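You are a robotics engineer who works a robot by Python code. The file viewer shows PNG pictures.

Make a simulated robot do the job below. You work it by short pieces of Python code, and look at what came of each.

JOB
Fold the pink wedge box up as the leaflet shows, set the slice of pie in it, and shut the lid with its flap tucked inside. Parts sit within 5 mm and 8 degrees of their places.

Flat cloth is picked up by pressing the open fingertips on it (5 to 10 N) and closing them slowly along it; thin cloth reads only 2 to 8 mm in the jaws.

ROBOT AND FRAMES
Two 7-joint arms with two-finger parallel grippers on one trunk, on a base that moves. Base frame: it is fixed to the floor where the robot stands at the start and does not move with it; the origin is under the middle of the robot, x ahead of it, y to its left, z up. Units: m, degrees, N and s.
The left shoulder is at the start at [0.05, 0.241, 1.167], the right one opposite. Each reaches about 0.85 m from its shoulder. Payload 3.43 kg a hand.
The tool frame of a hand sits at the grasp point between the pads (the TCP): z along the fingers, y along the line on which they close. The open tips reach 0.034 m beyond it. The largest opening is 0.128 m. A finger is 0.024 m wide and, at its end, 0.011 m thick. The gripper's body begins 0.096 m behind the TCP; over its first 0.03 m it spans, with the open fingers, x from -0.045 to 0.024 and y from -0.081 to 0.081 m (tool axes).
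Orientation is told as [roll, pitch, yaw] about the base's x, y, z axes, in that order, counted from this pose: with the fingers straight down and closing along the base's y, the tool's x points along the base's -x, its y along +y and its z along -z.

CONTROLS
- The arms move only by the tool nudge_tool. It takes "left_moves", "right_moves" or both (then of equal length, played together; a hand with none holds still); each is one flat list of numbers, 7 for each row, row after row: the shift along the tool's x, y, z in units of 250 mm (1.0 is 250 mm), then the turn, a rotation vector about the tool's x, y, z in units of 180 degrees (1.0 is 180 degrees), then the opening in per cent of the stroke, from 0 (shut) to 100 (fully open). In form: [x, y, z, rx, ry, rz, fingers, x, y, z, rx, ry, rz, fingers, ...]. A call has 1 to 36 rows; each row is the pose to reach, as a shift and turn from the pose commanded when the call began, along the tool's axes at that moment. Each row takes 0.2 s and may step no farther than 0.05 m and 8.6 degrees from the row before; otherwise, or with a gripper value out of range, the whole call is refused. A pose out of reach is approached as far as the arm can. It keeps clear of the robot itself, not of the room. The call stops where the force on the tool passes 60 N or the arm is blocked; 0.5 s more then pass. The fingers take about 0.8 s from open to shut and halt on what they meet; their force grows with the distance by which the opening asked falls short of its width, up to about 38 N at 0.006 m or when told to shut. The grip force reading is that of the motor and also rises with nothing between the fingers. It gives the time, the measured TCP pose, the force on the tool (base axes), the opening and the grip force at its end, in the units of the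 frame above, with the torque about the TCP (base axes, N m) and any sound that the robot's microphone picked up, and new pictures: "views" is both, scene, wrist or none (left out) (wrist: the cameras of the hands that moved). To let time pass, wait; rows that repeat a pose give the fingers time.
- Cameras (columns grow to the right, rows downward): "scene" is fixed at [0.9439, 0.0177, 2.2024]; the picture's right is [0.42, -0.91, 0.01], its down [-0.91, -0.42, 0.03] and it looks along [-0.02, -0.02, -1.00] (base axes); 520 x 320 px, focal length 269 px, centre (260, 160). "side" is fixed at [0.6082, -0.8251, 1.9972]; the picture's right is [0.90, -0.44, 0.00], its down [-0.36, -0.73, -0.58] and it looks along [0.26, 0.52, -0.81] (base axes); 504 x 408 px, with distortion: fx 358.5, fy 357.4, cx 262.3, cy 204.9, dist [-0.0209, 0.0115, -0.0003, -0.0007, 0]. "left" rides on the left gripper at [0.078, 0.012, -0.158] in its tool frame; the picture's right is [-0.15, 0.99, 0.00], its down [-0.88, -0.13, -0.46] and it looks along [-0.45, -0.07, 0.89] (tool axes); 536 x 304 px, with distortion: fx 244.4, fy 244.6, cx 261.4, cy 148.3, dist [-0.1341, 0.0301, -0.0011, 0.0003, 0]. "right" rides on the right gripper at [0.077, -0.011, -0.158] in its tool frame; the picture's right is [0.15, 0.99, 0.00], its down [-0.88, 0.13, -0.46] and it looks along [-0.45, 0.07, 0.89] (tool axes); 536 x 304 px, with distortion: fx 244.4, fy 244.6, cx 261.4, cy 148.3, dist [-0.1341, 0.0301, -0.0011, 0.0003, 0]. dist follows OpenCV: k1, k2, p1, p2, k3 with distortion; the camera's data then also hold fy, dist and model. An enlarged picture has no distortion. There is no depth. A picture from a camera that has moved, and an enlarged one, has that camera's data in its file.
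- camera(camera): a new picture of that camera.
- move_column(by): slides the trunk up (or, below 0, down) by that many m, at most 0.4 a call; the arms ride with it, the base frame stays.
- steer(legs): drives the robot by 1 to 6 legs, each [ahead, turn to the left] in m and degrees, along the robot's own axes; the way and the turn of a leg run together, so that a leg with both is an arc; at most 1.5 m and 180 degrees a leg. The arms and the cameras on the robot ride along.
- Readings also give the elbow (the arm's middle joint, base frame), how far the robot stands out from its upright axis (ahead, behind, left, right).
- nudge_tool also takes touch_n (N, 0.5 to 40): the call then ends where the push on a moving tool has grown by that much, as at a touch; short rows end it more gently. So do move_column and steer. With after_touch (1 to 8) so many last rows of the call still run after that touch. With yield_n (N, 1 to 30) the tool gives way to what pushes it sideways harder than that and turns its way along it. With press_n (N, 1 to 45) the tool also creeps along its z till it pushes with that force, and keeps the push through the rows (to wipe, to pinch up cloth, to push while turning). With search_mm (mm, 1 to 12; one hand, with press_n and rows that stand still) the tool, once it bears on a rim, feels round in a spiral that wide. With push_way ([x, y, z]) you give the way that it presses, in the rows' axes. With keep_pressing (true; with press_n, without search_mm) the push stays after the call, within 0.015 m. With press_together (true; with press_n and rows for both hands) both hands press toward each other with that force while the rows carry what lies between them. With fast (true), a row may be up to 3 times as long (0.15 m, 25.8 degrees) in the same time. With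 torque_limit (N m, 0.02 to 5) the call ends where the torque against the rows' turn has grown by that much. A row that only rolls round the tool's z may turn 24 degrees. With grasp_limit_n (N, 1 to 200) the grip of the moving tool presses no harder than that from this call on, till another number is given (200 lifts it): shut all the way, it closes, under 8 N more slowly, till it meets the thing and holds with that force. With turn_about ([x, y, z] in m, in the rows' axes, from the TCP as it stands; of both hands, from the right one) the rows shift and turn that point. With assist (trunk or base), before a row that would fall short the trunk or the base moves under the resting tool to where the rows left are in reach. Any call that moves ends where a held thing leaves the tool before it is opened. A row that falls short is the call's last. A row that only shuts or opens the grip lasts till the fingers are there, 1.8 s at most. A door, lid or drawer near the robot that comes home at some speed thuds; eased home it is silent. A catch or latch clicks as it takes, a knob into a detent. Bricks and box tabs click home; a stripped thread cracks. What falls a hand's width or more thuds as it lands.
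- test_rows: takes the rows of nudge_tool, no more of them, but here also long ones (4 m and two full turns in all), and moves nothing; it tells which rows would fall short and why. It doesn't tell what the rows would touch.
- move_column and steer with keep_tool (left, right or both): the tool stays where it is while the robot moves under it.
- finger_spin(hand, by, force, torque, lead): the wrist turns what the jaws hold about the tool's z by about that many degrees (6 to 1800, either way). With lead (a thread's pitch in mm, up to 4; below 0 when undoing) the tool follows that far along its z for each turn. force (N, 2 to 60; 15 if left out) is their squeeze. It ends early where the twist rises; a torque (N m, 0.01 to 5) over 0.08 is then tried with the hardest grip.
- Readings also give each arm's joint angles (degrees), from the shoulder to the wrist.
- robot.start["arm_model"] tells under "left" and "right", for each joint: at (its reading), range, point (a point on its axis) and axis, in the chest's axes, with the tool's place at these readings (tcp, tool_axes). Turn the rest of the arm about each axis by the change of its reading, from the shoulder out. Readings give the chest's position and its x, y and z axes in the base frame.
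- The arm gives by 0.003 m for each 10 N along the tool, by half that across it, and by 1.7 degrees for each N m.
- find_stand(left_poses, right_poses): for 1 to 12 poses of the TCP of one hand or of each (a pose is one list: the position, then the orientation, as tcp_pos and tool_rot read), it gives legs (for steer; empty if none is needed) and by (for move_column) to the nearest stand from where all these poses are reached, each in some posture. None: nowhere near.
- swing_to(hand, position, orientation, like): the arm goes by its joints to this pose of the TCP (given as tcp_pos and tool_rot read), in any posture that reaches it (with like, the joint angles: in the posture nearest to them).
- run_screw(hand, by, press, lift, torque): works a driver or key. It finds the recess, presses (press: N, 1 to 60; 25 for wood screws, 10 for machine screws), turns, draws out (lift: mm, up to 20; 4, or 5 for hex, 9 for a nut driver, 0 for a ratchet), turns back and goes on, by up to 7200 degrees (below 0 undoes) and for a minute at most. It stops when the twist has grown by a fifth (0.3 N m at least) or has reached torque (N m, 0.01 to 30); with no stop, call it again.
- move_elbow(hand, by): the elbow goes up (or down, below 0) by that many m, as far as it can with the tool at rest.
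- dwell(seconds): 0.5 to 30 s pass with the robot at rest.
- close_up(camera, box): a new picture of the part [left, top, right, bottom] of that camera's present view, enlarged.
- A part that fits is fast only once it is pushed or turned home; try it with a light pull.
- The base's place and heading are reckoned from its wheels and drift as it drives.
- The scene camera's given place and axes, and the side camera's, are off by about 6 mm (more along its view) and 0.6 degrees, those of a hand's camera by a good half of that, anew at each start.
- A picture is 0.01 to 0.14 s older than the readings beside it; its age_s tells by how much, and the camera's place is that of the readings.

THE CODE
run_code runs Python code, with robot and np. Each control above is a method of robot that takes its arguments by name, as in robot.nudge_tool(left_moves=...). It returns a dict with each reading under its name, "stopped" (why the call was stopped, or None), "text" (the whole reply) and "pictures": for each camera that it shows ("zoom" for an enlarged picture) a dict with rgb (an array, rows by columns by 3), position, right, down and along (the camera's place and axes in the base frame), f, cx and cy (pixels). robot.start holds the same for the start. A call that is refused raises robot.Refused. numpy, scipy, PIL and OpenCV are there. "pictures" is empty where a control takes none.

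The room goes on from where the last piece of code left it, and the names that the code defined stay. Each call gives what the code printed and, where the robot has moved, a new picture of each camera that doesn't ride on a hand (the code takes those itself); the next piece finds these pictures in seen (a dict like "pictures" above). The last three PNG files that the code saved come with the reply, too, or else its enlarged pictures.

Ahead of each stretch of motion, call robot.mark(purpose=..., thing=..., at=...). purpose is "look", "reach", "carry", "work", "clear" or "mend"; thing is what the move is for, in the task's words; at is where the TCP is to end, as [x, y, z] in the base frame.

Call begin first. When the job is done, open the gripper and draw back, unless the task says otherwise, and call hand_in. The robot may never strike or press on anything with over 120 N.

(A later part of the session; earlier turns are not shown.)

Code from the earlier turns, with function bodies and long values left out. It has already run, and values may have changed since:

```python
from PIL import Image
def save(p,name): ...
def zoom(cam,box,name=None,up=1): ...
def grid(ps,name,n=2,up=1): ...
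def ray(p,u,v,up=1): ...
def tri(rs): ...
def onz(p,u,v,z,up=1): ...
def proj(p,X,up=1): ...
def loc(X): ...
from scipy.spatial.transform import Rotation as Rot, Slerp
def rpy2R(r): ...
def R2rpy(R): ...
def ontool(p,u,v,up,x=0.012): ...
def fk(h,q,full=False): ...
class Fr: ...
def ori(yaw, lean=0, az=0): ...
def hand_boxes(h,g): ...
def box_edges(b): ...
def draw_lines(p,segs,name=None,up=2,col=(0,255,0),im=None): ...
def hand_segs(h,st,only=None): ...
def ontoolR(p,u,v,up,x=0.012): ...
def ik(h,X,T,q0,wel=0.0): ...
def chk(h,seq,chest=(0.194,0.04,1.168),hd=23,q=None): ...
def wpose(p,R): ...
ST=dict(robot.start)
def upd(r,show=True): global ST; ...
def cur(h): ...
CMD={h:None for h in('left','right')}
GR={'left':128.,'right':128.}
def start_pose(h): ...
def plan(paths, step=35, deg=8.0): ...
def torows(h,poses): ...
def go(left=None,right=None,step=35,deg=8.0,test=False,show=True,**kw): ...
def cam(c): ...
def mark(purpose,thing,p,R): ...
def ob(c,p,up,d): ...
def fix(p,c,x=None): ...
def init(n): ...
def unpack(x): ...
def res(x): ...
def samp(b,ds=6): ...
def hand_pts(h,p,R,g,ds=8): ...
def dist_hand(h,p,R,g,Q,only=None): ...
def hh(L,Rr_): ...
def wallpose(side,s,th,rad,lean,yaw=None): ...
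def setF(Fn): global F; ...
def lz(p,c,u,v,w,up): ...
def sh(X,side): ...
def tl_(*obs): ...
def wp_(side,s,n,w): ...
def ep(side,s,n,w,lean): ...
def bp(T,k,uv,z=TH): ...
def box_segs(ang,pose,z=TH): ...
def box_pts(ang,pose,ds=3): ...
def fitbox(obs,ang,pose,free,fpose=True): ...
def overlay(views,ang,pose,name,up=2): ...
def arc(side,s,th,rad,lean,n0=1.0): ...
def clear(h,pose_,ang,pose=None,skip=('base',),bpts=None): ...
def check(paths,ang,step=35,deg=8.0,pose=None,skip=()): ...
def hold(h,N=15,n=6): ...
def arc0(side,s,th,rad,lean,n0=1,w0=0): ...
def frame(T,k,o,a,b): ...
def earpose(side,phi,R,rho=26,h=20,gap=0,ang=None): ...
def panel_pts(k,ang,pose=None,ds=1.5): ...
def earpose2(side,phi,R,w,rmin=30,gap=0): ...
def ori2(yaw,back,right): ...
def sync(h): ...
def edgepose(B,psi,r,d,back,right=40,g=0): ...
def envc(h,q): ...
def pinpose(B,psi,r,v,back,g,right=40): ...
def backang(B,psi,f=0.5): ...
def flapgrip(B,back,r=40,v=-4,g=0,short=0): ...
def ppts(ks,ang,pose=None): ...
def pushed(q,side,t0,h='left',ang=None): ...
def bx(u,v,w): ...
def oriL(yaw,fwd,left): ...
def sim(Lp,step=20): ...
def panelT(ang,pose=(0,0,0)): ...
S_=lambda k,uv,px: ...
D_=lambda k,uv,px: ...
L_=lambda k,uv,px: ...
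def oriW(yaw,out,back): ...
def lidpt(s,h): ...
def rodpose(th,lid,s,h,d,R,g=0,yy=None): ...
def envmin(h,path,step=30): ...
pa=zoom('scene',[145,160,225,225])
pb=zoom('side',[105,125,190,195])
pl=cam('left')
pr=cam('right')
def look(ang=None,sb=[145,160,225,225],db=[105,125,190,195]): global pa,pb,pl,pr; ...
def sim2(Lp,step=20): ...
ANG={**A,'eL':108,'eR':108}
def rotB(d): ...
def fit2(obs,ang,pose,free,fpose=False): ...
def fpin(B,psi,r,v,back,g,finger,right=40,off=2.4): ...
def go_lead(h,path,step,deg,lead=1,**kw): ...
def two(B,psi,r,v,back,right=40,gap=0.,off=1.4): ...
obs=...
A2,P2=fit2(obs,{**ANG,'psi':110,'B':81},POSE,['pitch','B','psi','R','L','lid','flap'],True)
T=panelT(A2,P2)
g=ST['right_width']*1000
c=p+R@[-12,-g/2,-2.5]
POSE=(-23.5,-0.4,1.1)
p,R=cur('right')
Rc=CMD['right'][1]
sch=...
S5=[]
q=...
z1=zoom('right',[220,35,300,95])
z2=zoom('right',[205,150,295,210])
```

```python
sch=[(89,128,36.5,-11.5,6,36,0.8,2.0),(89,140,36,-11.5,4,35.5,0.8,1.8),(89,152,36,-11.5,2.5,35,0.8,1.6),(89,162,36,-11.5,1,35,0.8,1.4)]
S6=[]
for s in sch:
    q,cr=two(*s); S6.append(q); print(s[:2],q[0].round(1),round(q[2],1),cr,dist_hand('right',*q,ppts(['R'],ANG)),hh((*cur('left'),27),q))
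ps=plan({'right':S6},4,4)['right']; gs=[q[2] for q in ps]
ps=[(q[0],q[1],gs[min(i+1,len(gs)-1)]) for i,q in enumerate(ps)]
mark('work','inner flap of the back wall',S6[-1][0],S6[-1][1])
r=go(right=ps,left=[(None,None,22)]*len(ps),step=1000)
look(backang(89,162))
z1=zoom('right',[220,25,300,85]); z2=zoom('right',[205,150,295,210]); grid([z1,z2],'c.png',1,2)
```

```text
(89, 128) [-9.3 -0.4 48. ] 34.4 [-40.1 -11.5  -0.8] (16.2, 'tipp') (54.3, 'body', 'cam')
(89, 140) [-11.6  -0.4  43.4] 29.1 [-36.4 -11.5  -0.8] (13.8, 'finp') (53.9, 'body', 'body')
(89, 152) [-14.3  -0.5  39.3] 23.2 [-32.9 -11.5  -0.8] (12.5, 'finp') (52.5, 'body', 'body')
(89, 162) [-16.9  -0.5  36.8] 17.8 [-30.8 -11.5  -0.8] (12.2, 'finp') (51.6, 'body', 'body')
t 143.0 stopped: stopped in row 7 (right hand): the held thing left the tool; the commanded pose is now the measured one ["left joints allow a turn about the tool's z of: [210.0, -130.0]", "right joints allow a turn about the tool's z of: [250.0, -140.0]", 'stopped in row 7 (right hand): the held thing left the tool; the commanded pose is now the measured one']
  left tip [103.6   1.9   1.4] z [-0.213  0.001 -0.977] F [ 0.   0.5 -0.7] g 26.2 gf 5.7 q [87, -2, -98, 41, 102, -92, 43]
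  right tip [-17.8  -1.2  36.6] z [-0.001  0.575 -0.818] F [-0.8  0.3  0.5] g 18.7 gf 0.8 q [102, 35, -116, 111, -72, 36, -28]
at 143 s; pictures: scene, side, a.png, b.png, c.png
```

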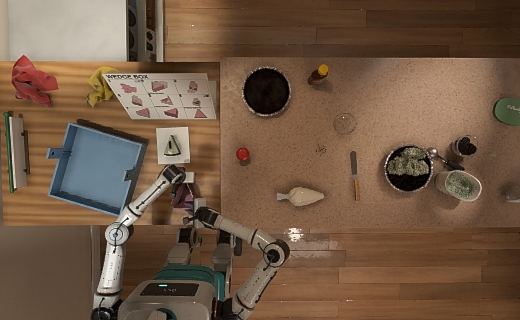

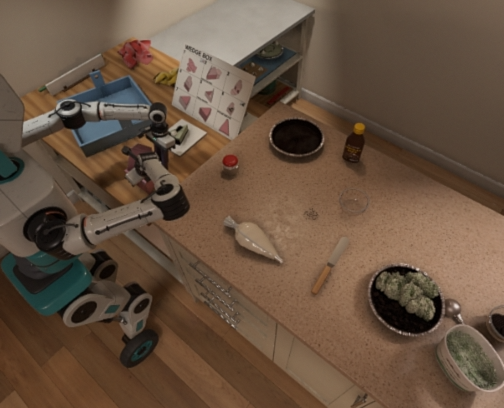

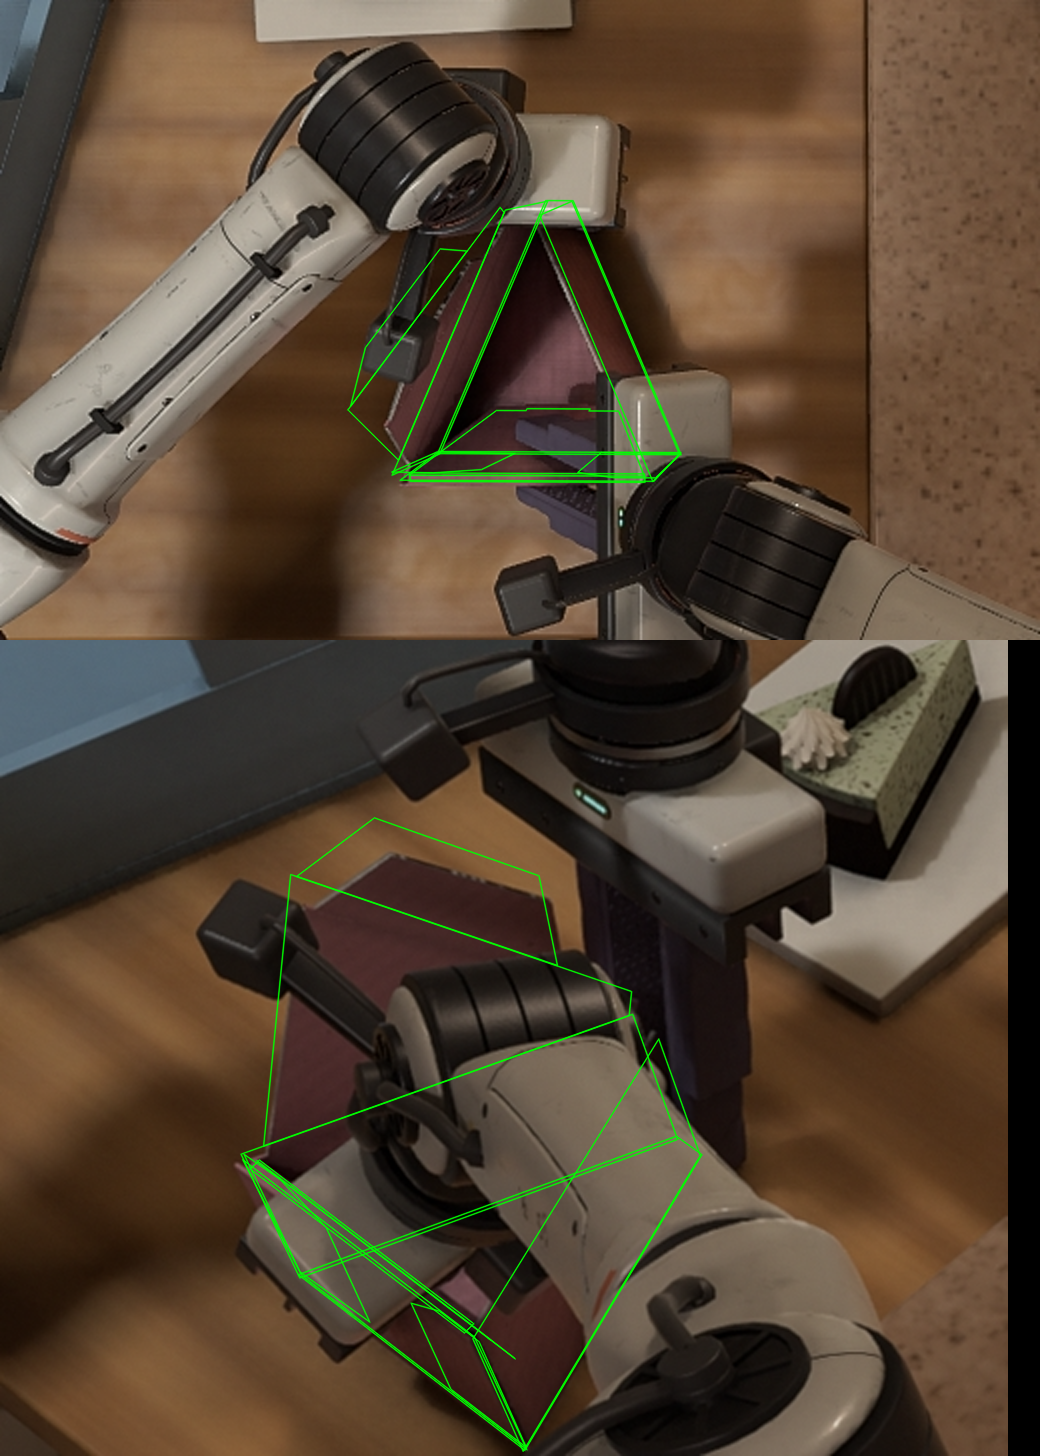

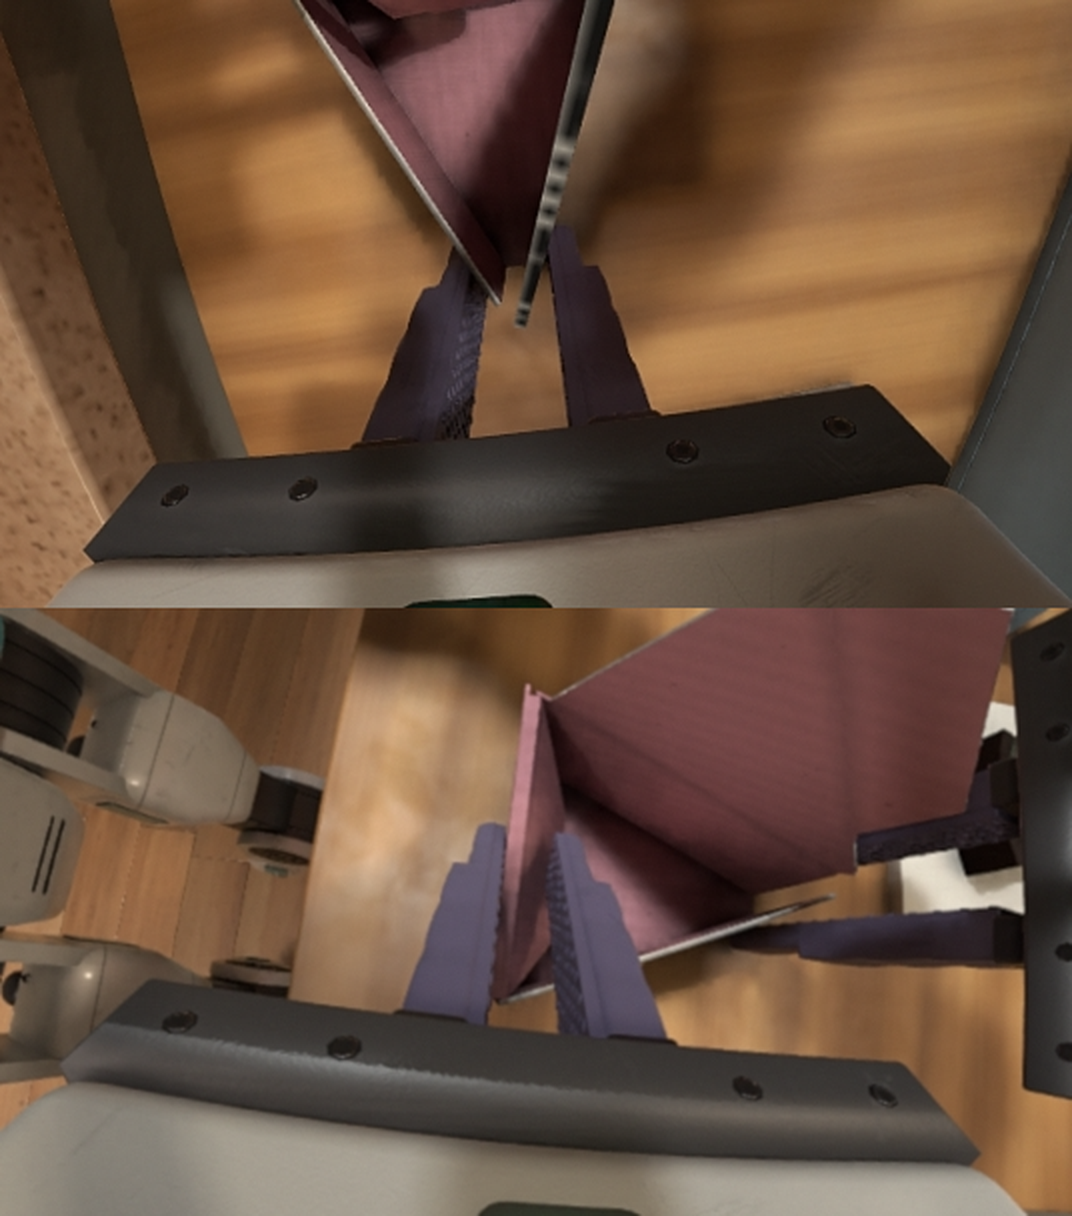

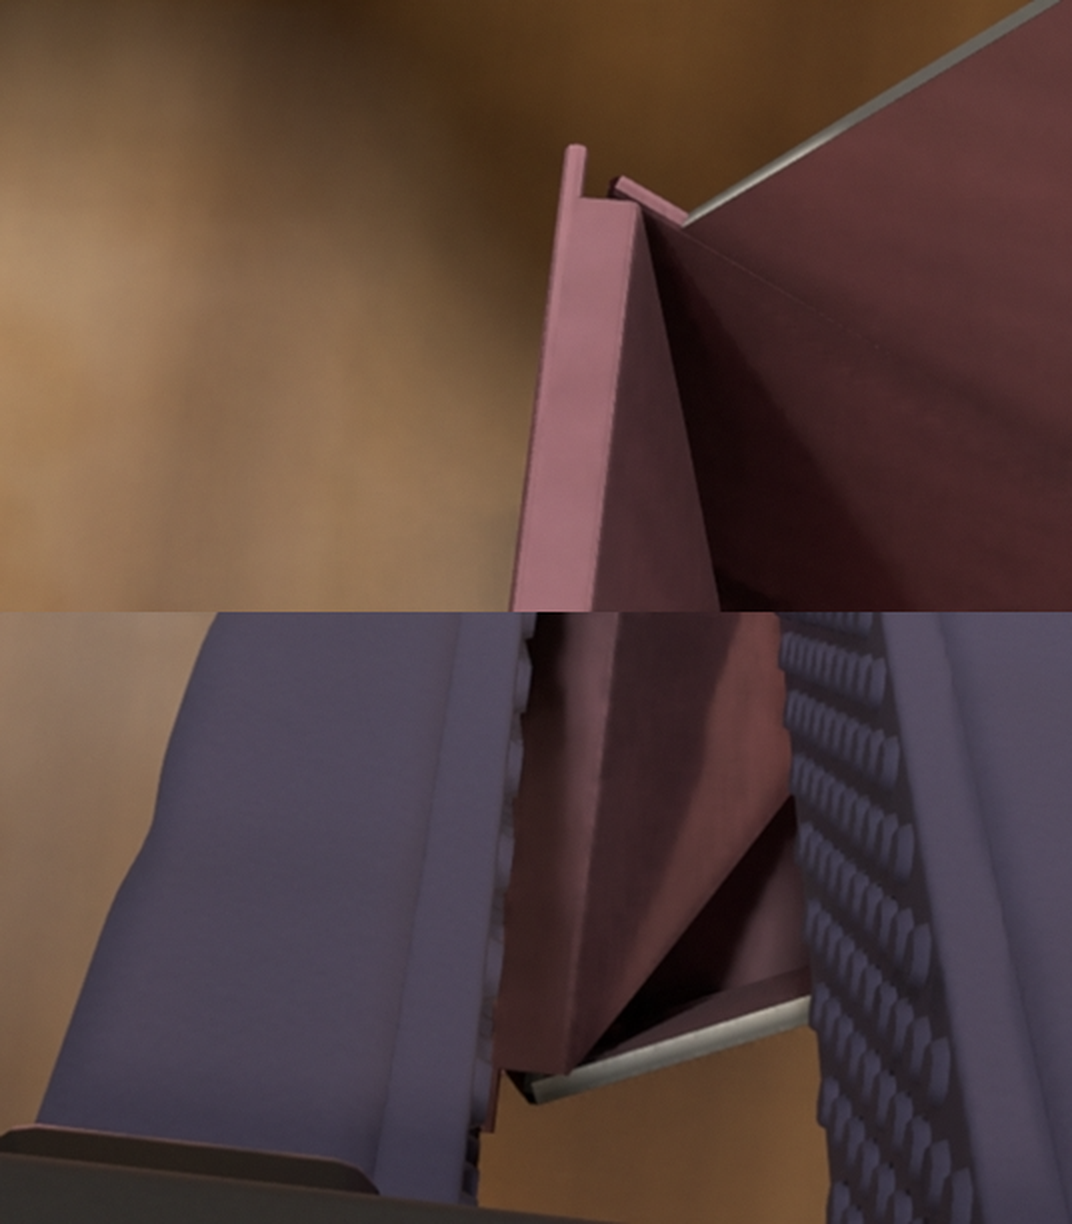

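```python
p,R=cur('right'); GR['right']=18.7
Rp=Rot.from_euler('z',0.8,degrees=True).as_matrix()@ori2(-90,0,35)
mark('work','inner flap of the back wall',[-19.8,-0.8,34],Rp)
r=go(right=[([-18.3,-0.8,35.3],Rp,13),([-19.3,-0.8,34.3],Rp,8),([-19.8,-0.8,34],Rp,3),(None,None,0)],grasp_limit_n=22)
ANG.update(R=92,L=92,B=90,strip=90,**{'in':90}); POSE=(-22,0.3,1.0)
look(ANG)
z1=zoom('right',[220,25,300,85]); z2=zoom('right',[235,70,325,140]); grid([z1,z2],'c.png',1,2)
```

```text
t 144.7 stopped: None ["right joints allow a turn about the tool's z of: [250.0, -150.0]"]
  left tip [104.1   1.5   1.2] z [-0.208 -0.001 -0.978] F [ 3.1 -0.7  0.1] g 26.0 gf 4.4 q [87, -2, -98, 41, 102, -91, 43]
  right tip [-22.1  -0.5  36.7] z [-0.008  0.575 -0.818] F [-5.6  1.1  5.5] g 5.7 gf 15.1 q [101, 35, -116, 111, -72, 36, -28]
at 145 s; pictures: scene, side, a.png, b.png, c.png
```

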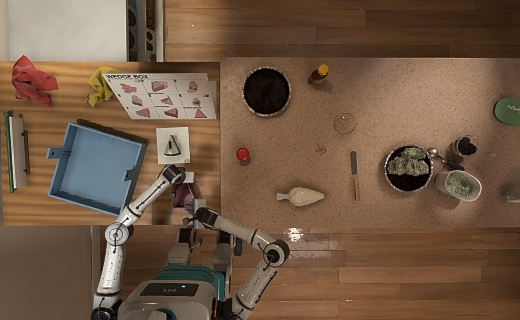

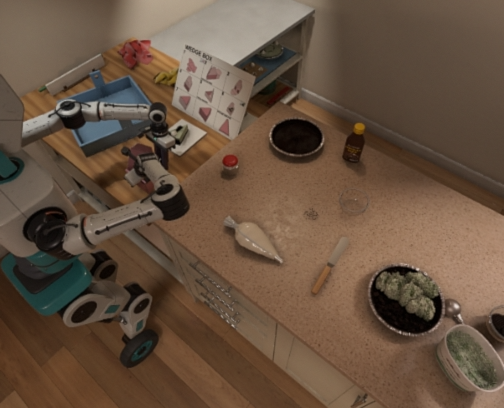

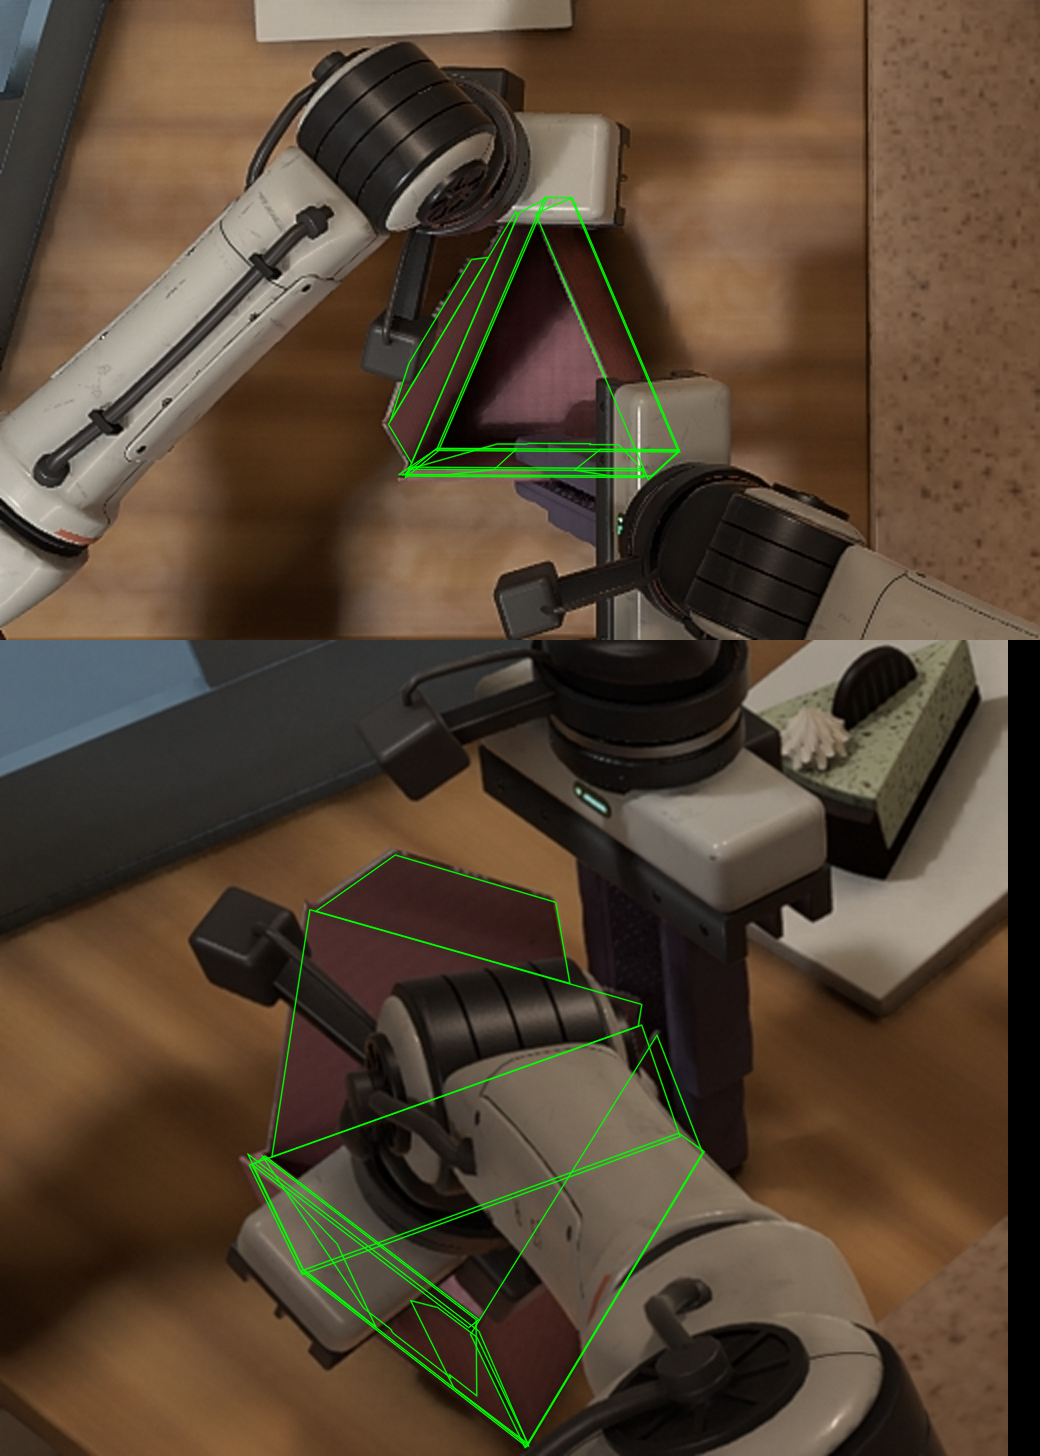

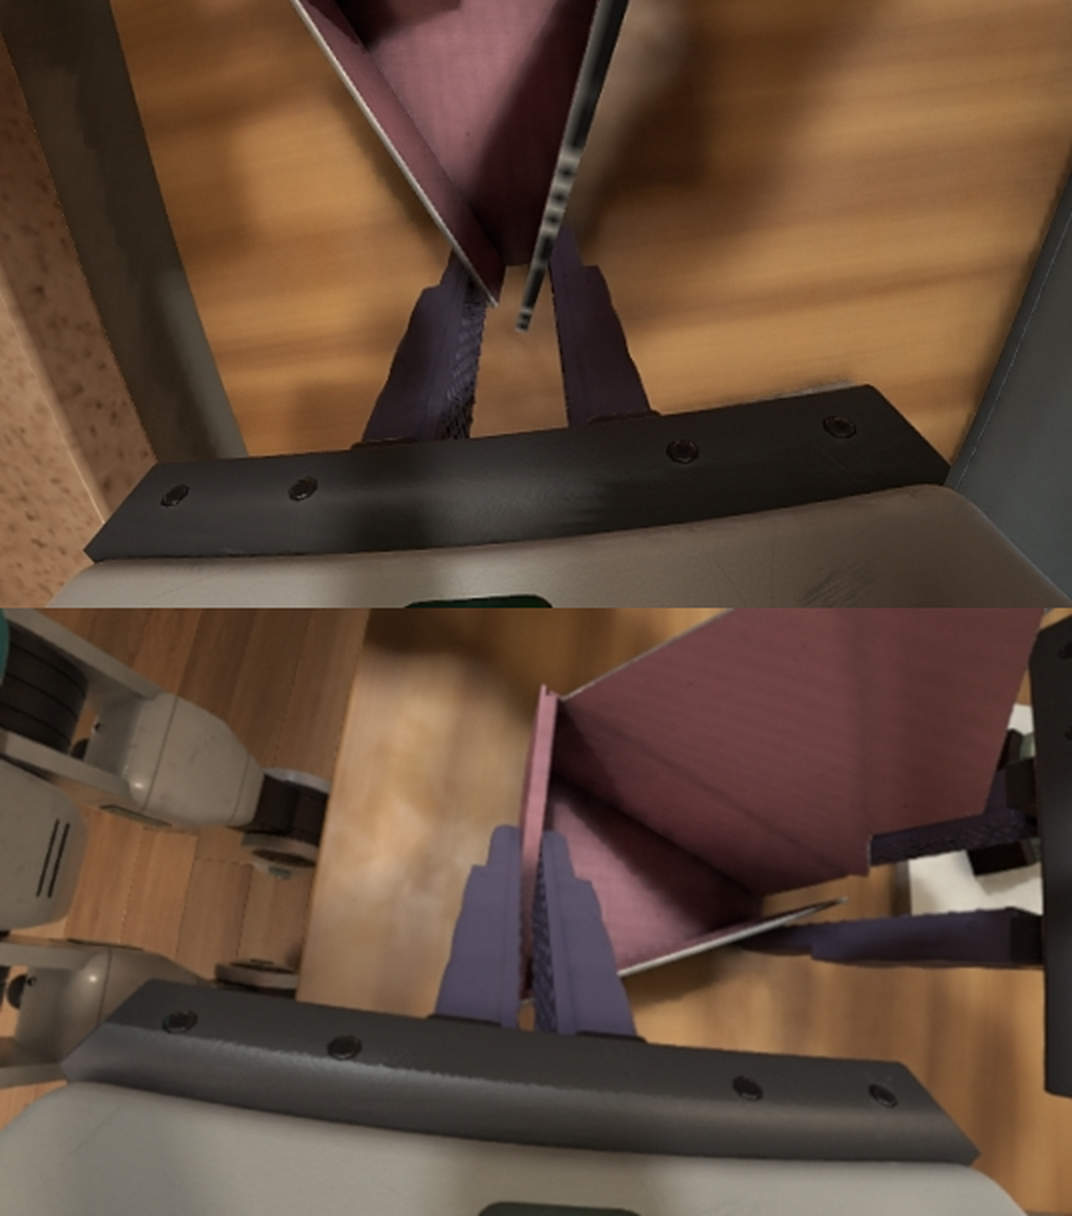

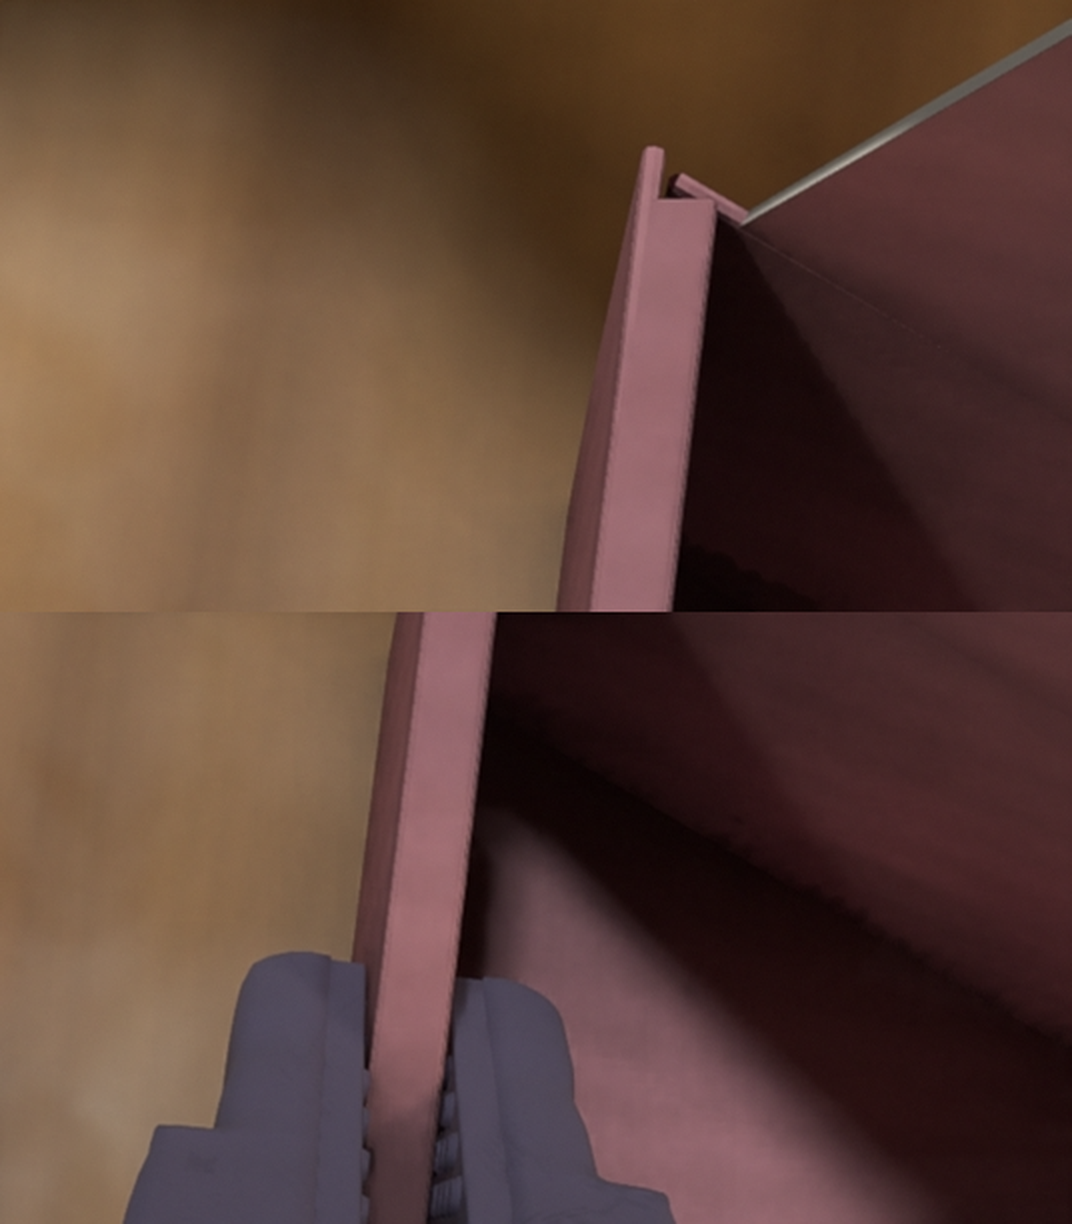

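```python
print(r['text']); print(list(r.keys()))
def zb(cam_,box,name,gain=2.0,up=2):
    p=zoom(cam_,box); a=np.asarray(p['rgb']).astype(float); a=(255*(a/255)**(1/gain)).astype(np.uint8)
    Image.fromarray(a).resize((a.shape[1]*up,a.shape[0]*up),Image.LANCZOS).save(name); return p
z=zb('scene',[168,190,204,214],'a.png',1.8)
z=zb('left',[150,0,310,60],'b.png',2.2)
z=zb('right',[245,70,315,130],'c.png',2.5)
```

```text
time: 144.7
left_tcp_pos: [0.6788, 0.2642, 0.8781]
left_tool_rot: [0.0, 12.0, 23.1]
left_force: [3.1, 0.5, 0.1]
left_moment: [0.04, -0.11, -0.02]
left_width: 0.026
left_finger_force: 4.4
left_joint angles: [86.8, -2.4, -97.8, 41.0, 102.0, -91.4, 43.1]
left_elbow: [0.4391, 0.3672, 1.1473]
right_tcp_pos: [0.5647, 0.1927, 0.9081]
right_tool_rot: [0.3, 35.1, -65.8]
right_force: [-5.6, -1.2, 5.5]
right_moment: [-0.19, 0.16, 0.19]
right_width: 0.0057
right_finger_force: 15.1
right_joint angles: [101.3, 34.7, -116.1, 111.2, -71.6, 35.5, -27.7]
right_elbow: [0.6314, -0.2107, 1.2102]
right joints allow a turn about the tool's z of: [250.0, -150.0]
trunk travel left (down, up): [-0.337, 0.064]
robot x, y, heading: [0.1929, 0.0377, 23.2]
stands out: [0.642, 0.28, 0.294, 0.471]
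chest position: [0.1904, 0.0368, 1.1663]
chest axes: [[0.9205, 0.3908, 0.0005], [-0.3908, 0.9205, -0.0001], [-0.0005, -0.0001, 1.0]]
['stopped', 'text', 'time', 'left_tcp_pos', 'left_tool_rot', 'left_force', 'left_moment', 'left_width', 'left_finger_force', 'left_joint angles', 'left_elbow', 'right_tcp_pos', 'right_tool_rot', 'right_force', 'right_moment', 'right_width', 'right_finger_force', 'right_joint angles', 'right_elbow', "right joints allow a turn about the tool's z of", 'trunk travel left (down, up)', 'robot x, y, heading', 'stands out', 'chest position', 'chest axes', 'pictures']
at 145 s; pictures: a.png, b.png, c.png
```

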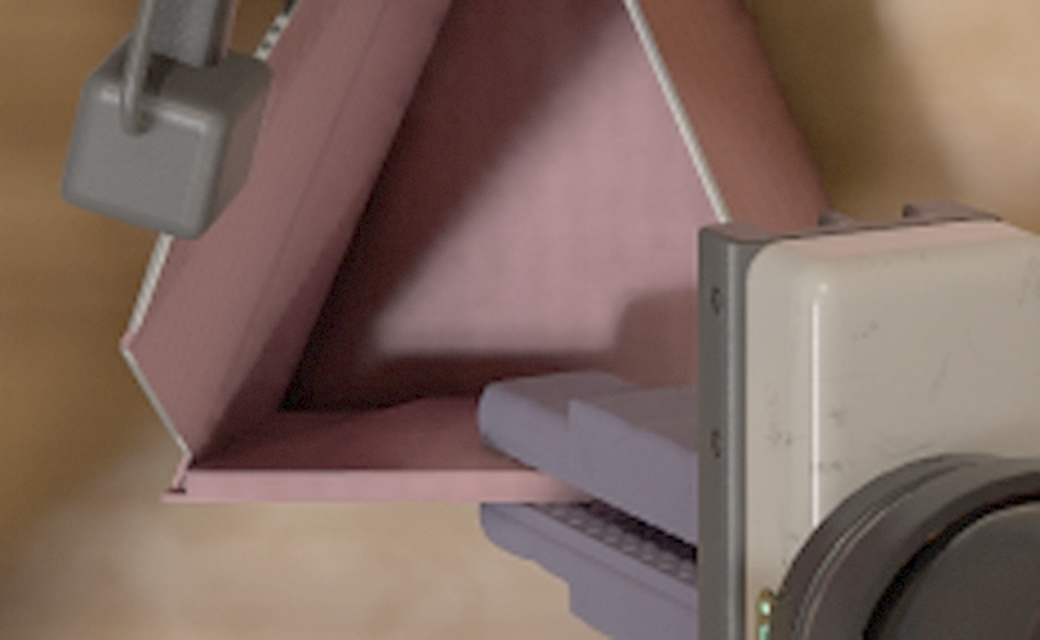

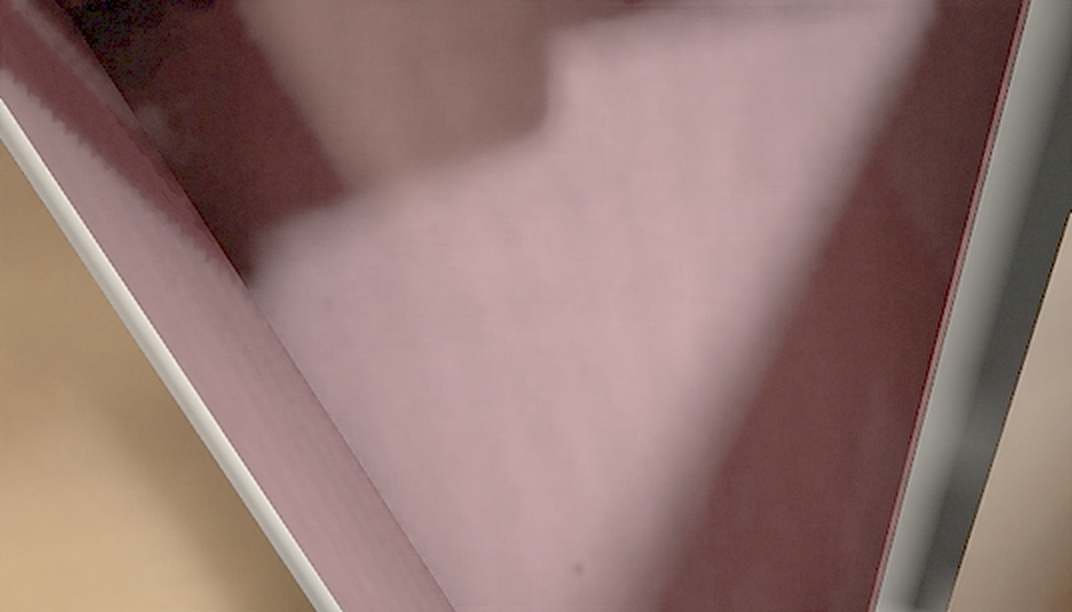

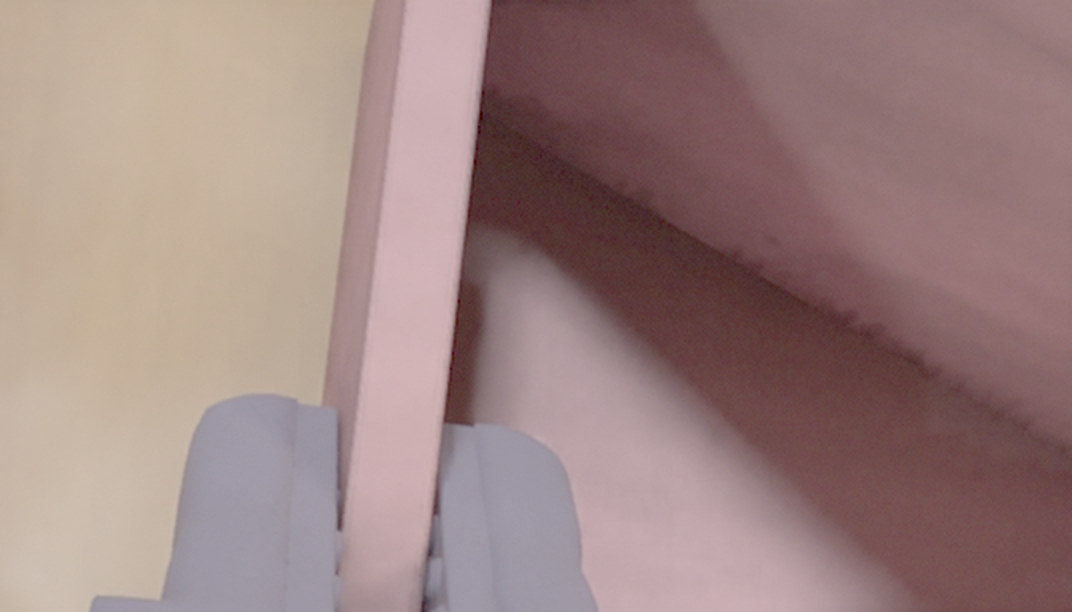

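```python
p,R=cur('right')
mark('work','inner flap of the back wall',[-21.8,-0.8,34.3],Rp)
r=go(right=[([-21.8,-0.8,34.3],Rp,0)],grasp_limit_n=200)
print([l for l in r['text'].split('\n') if 'moment' in l or 'sound' in l])
z=zb('scene',[168,190,204,214],'a.png',1.8)
z=zb('side',[118,165,158,198],'b.png',1.5)
z1=zoom('right',[245,30,305,70]); z2=zoom('right',[235,165,295,205]); grid([z1,z2],'c.png',1,2)
```

```text
t 145.2 stopped: None ["right joints allow a turn about the tool's z of: [250.0, -150.0]"]
  left tip [103.9   1.4   1.2] z [-0.21  -0.001 -0.978] F [ 2.6 -0.5 -0.7] g 26.0 gf 4.5 q [87, -2, -98, 41, 102, -91, 43]
  right tip [-22.7  -0.3  36.7] z [-0.011  0.576 -0.817] F [-0.9  0.1  2.9] g 5.2 gf 37.4 q [101, 35, -116, 111, -72, 36, -28]
['left_moment: [-0.01, -0.08, -0.01]', 'right_moment: [-0.02, 0.0, 0.22]']
at 145 s; pictures: scene, side, a.png, b.png, c.png
```

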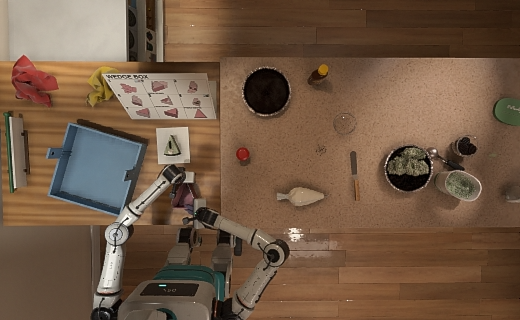

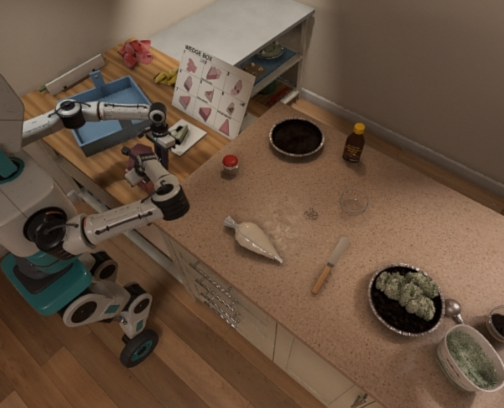

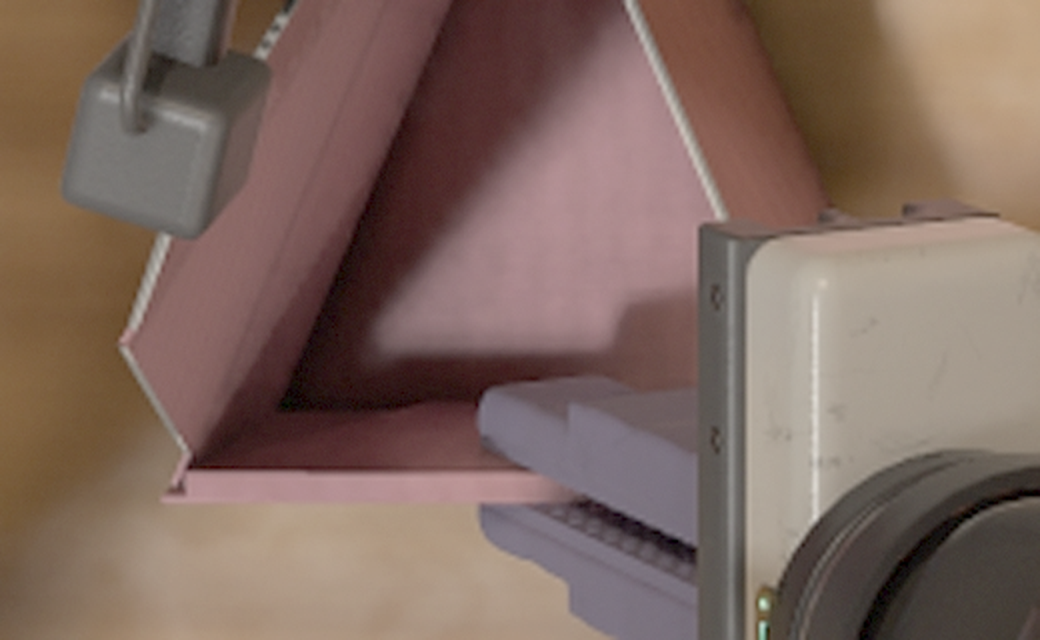

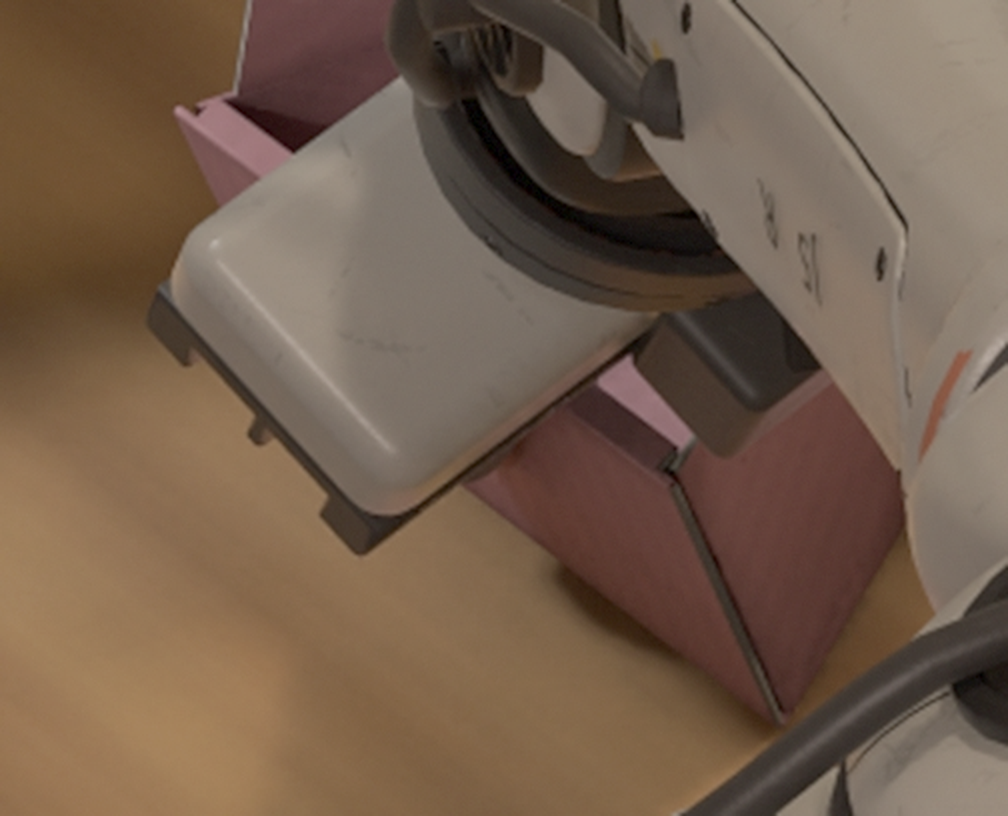

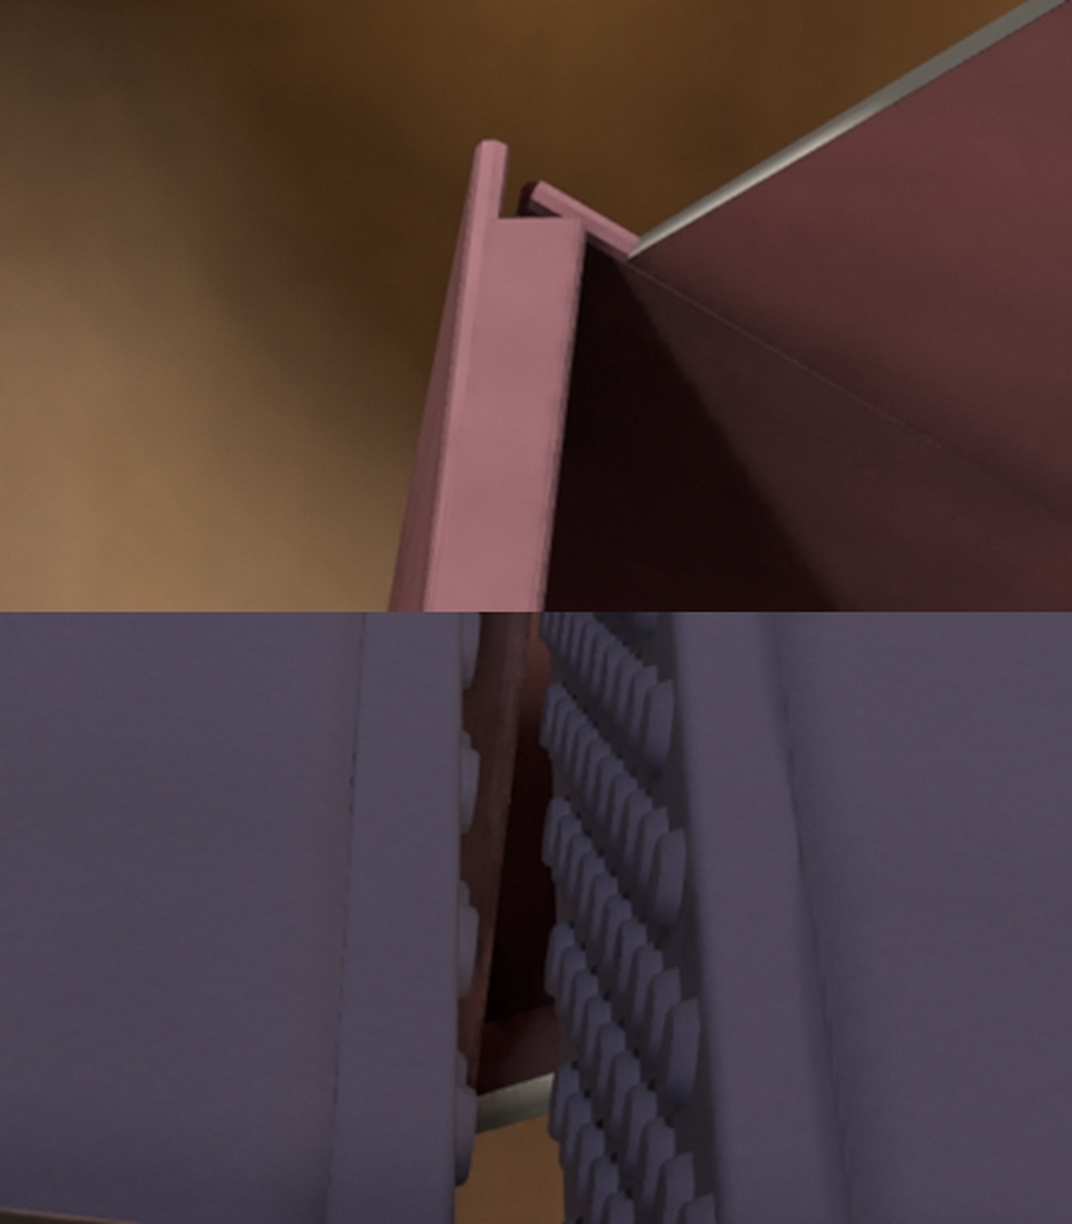

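```python
mark('work','inner flap of the back wall',[-21,-0.8,35.5],Rp)
r=go(right=[([-21.8,-0.8,35],Rp,9),([-21,-0.8,35.5],Rp,16)])
print([l for l in r['text'].split('\n') if 'moment' in l or 'sound' in l])
z=zb('scene',[168,190,204,214],'a.png',1.8)
z=zb('side',[118,165,158,198],'b.png',1.5)
z1=zoom('right',[245,30,305,70]); z2=zoom('right',[215,70,325,210]); grid([z1,z2],'c.png',1,2)
```

```text
t 145.9 stopped: None ["right joints allow a turn about the tool's z of: [250.0, -150.0]"]
  left tip [102.2   2.2   0.6] z [-0.215  0.    -0.977] F [-0.7 -0.   0.4] g 25.8 gf 4.2 q [87, -2, -98, 41, 102, -92, 43]
  right tip [-21.8  -0.5  36.4] z [-0.009  0.576 -0.817] F [-0.2 -0.1  0.4] g 16.3 gf 0.4 q [102, 35, -116, 111, -72, 35, -27]
['left_moment: [-0.05, 0.01, -0.02]', 'right_moment: [0.0, -0.02, 0.01]']
at 146 s; pictures: scene, side, a.png, b.png, c.png
```

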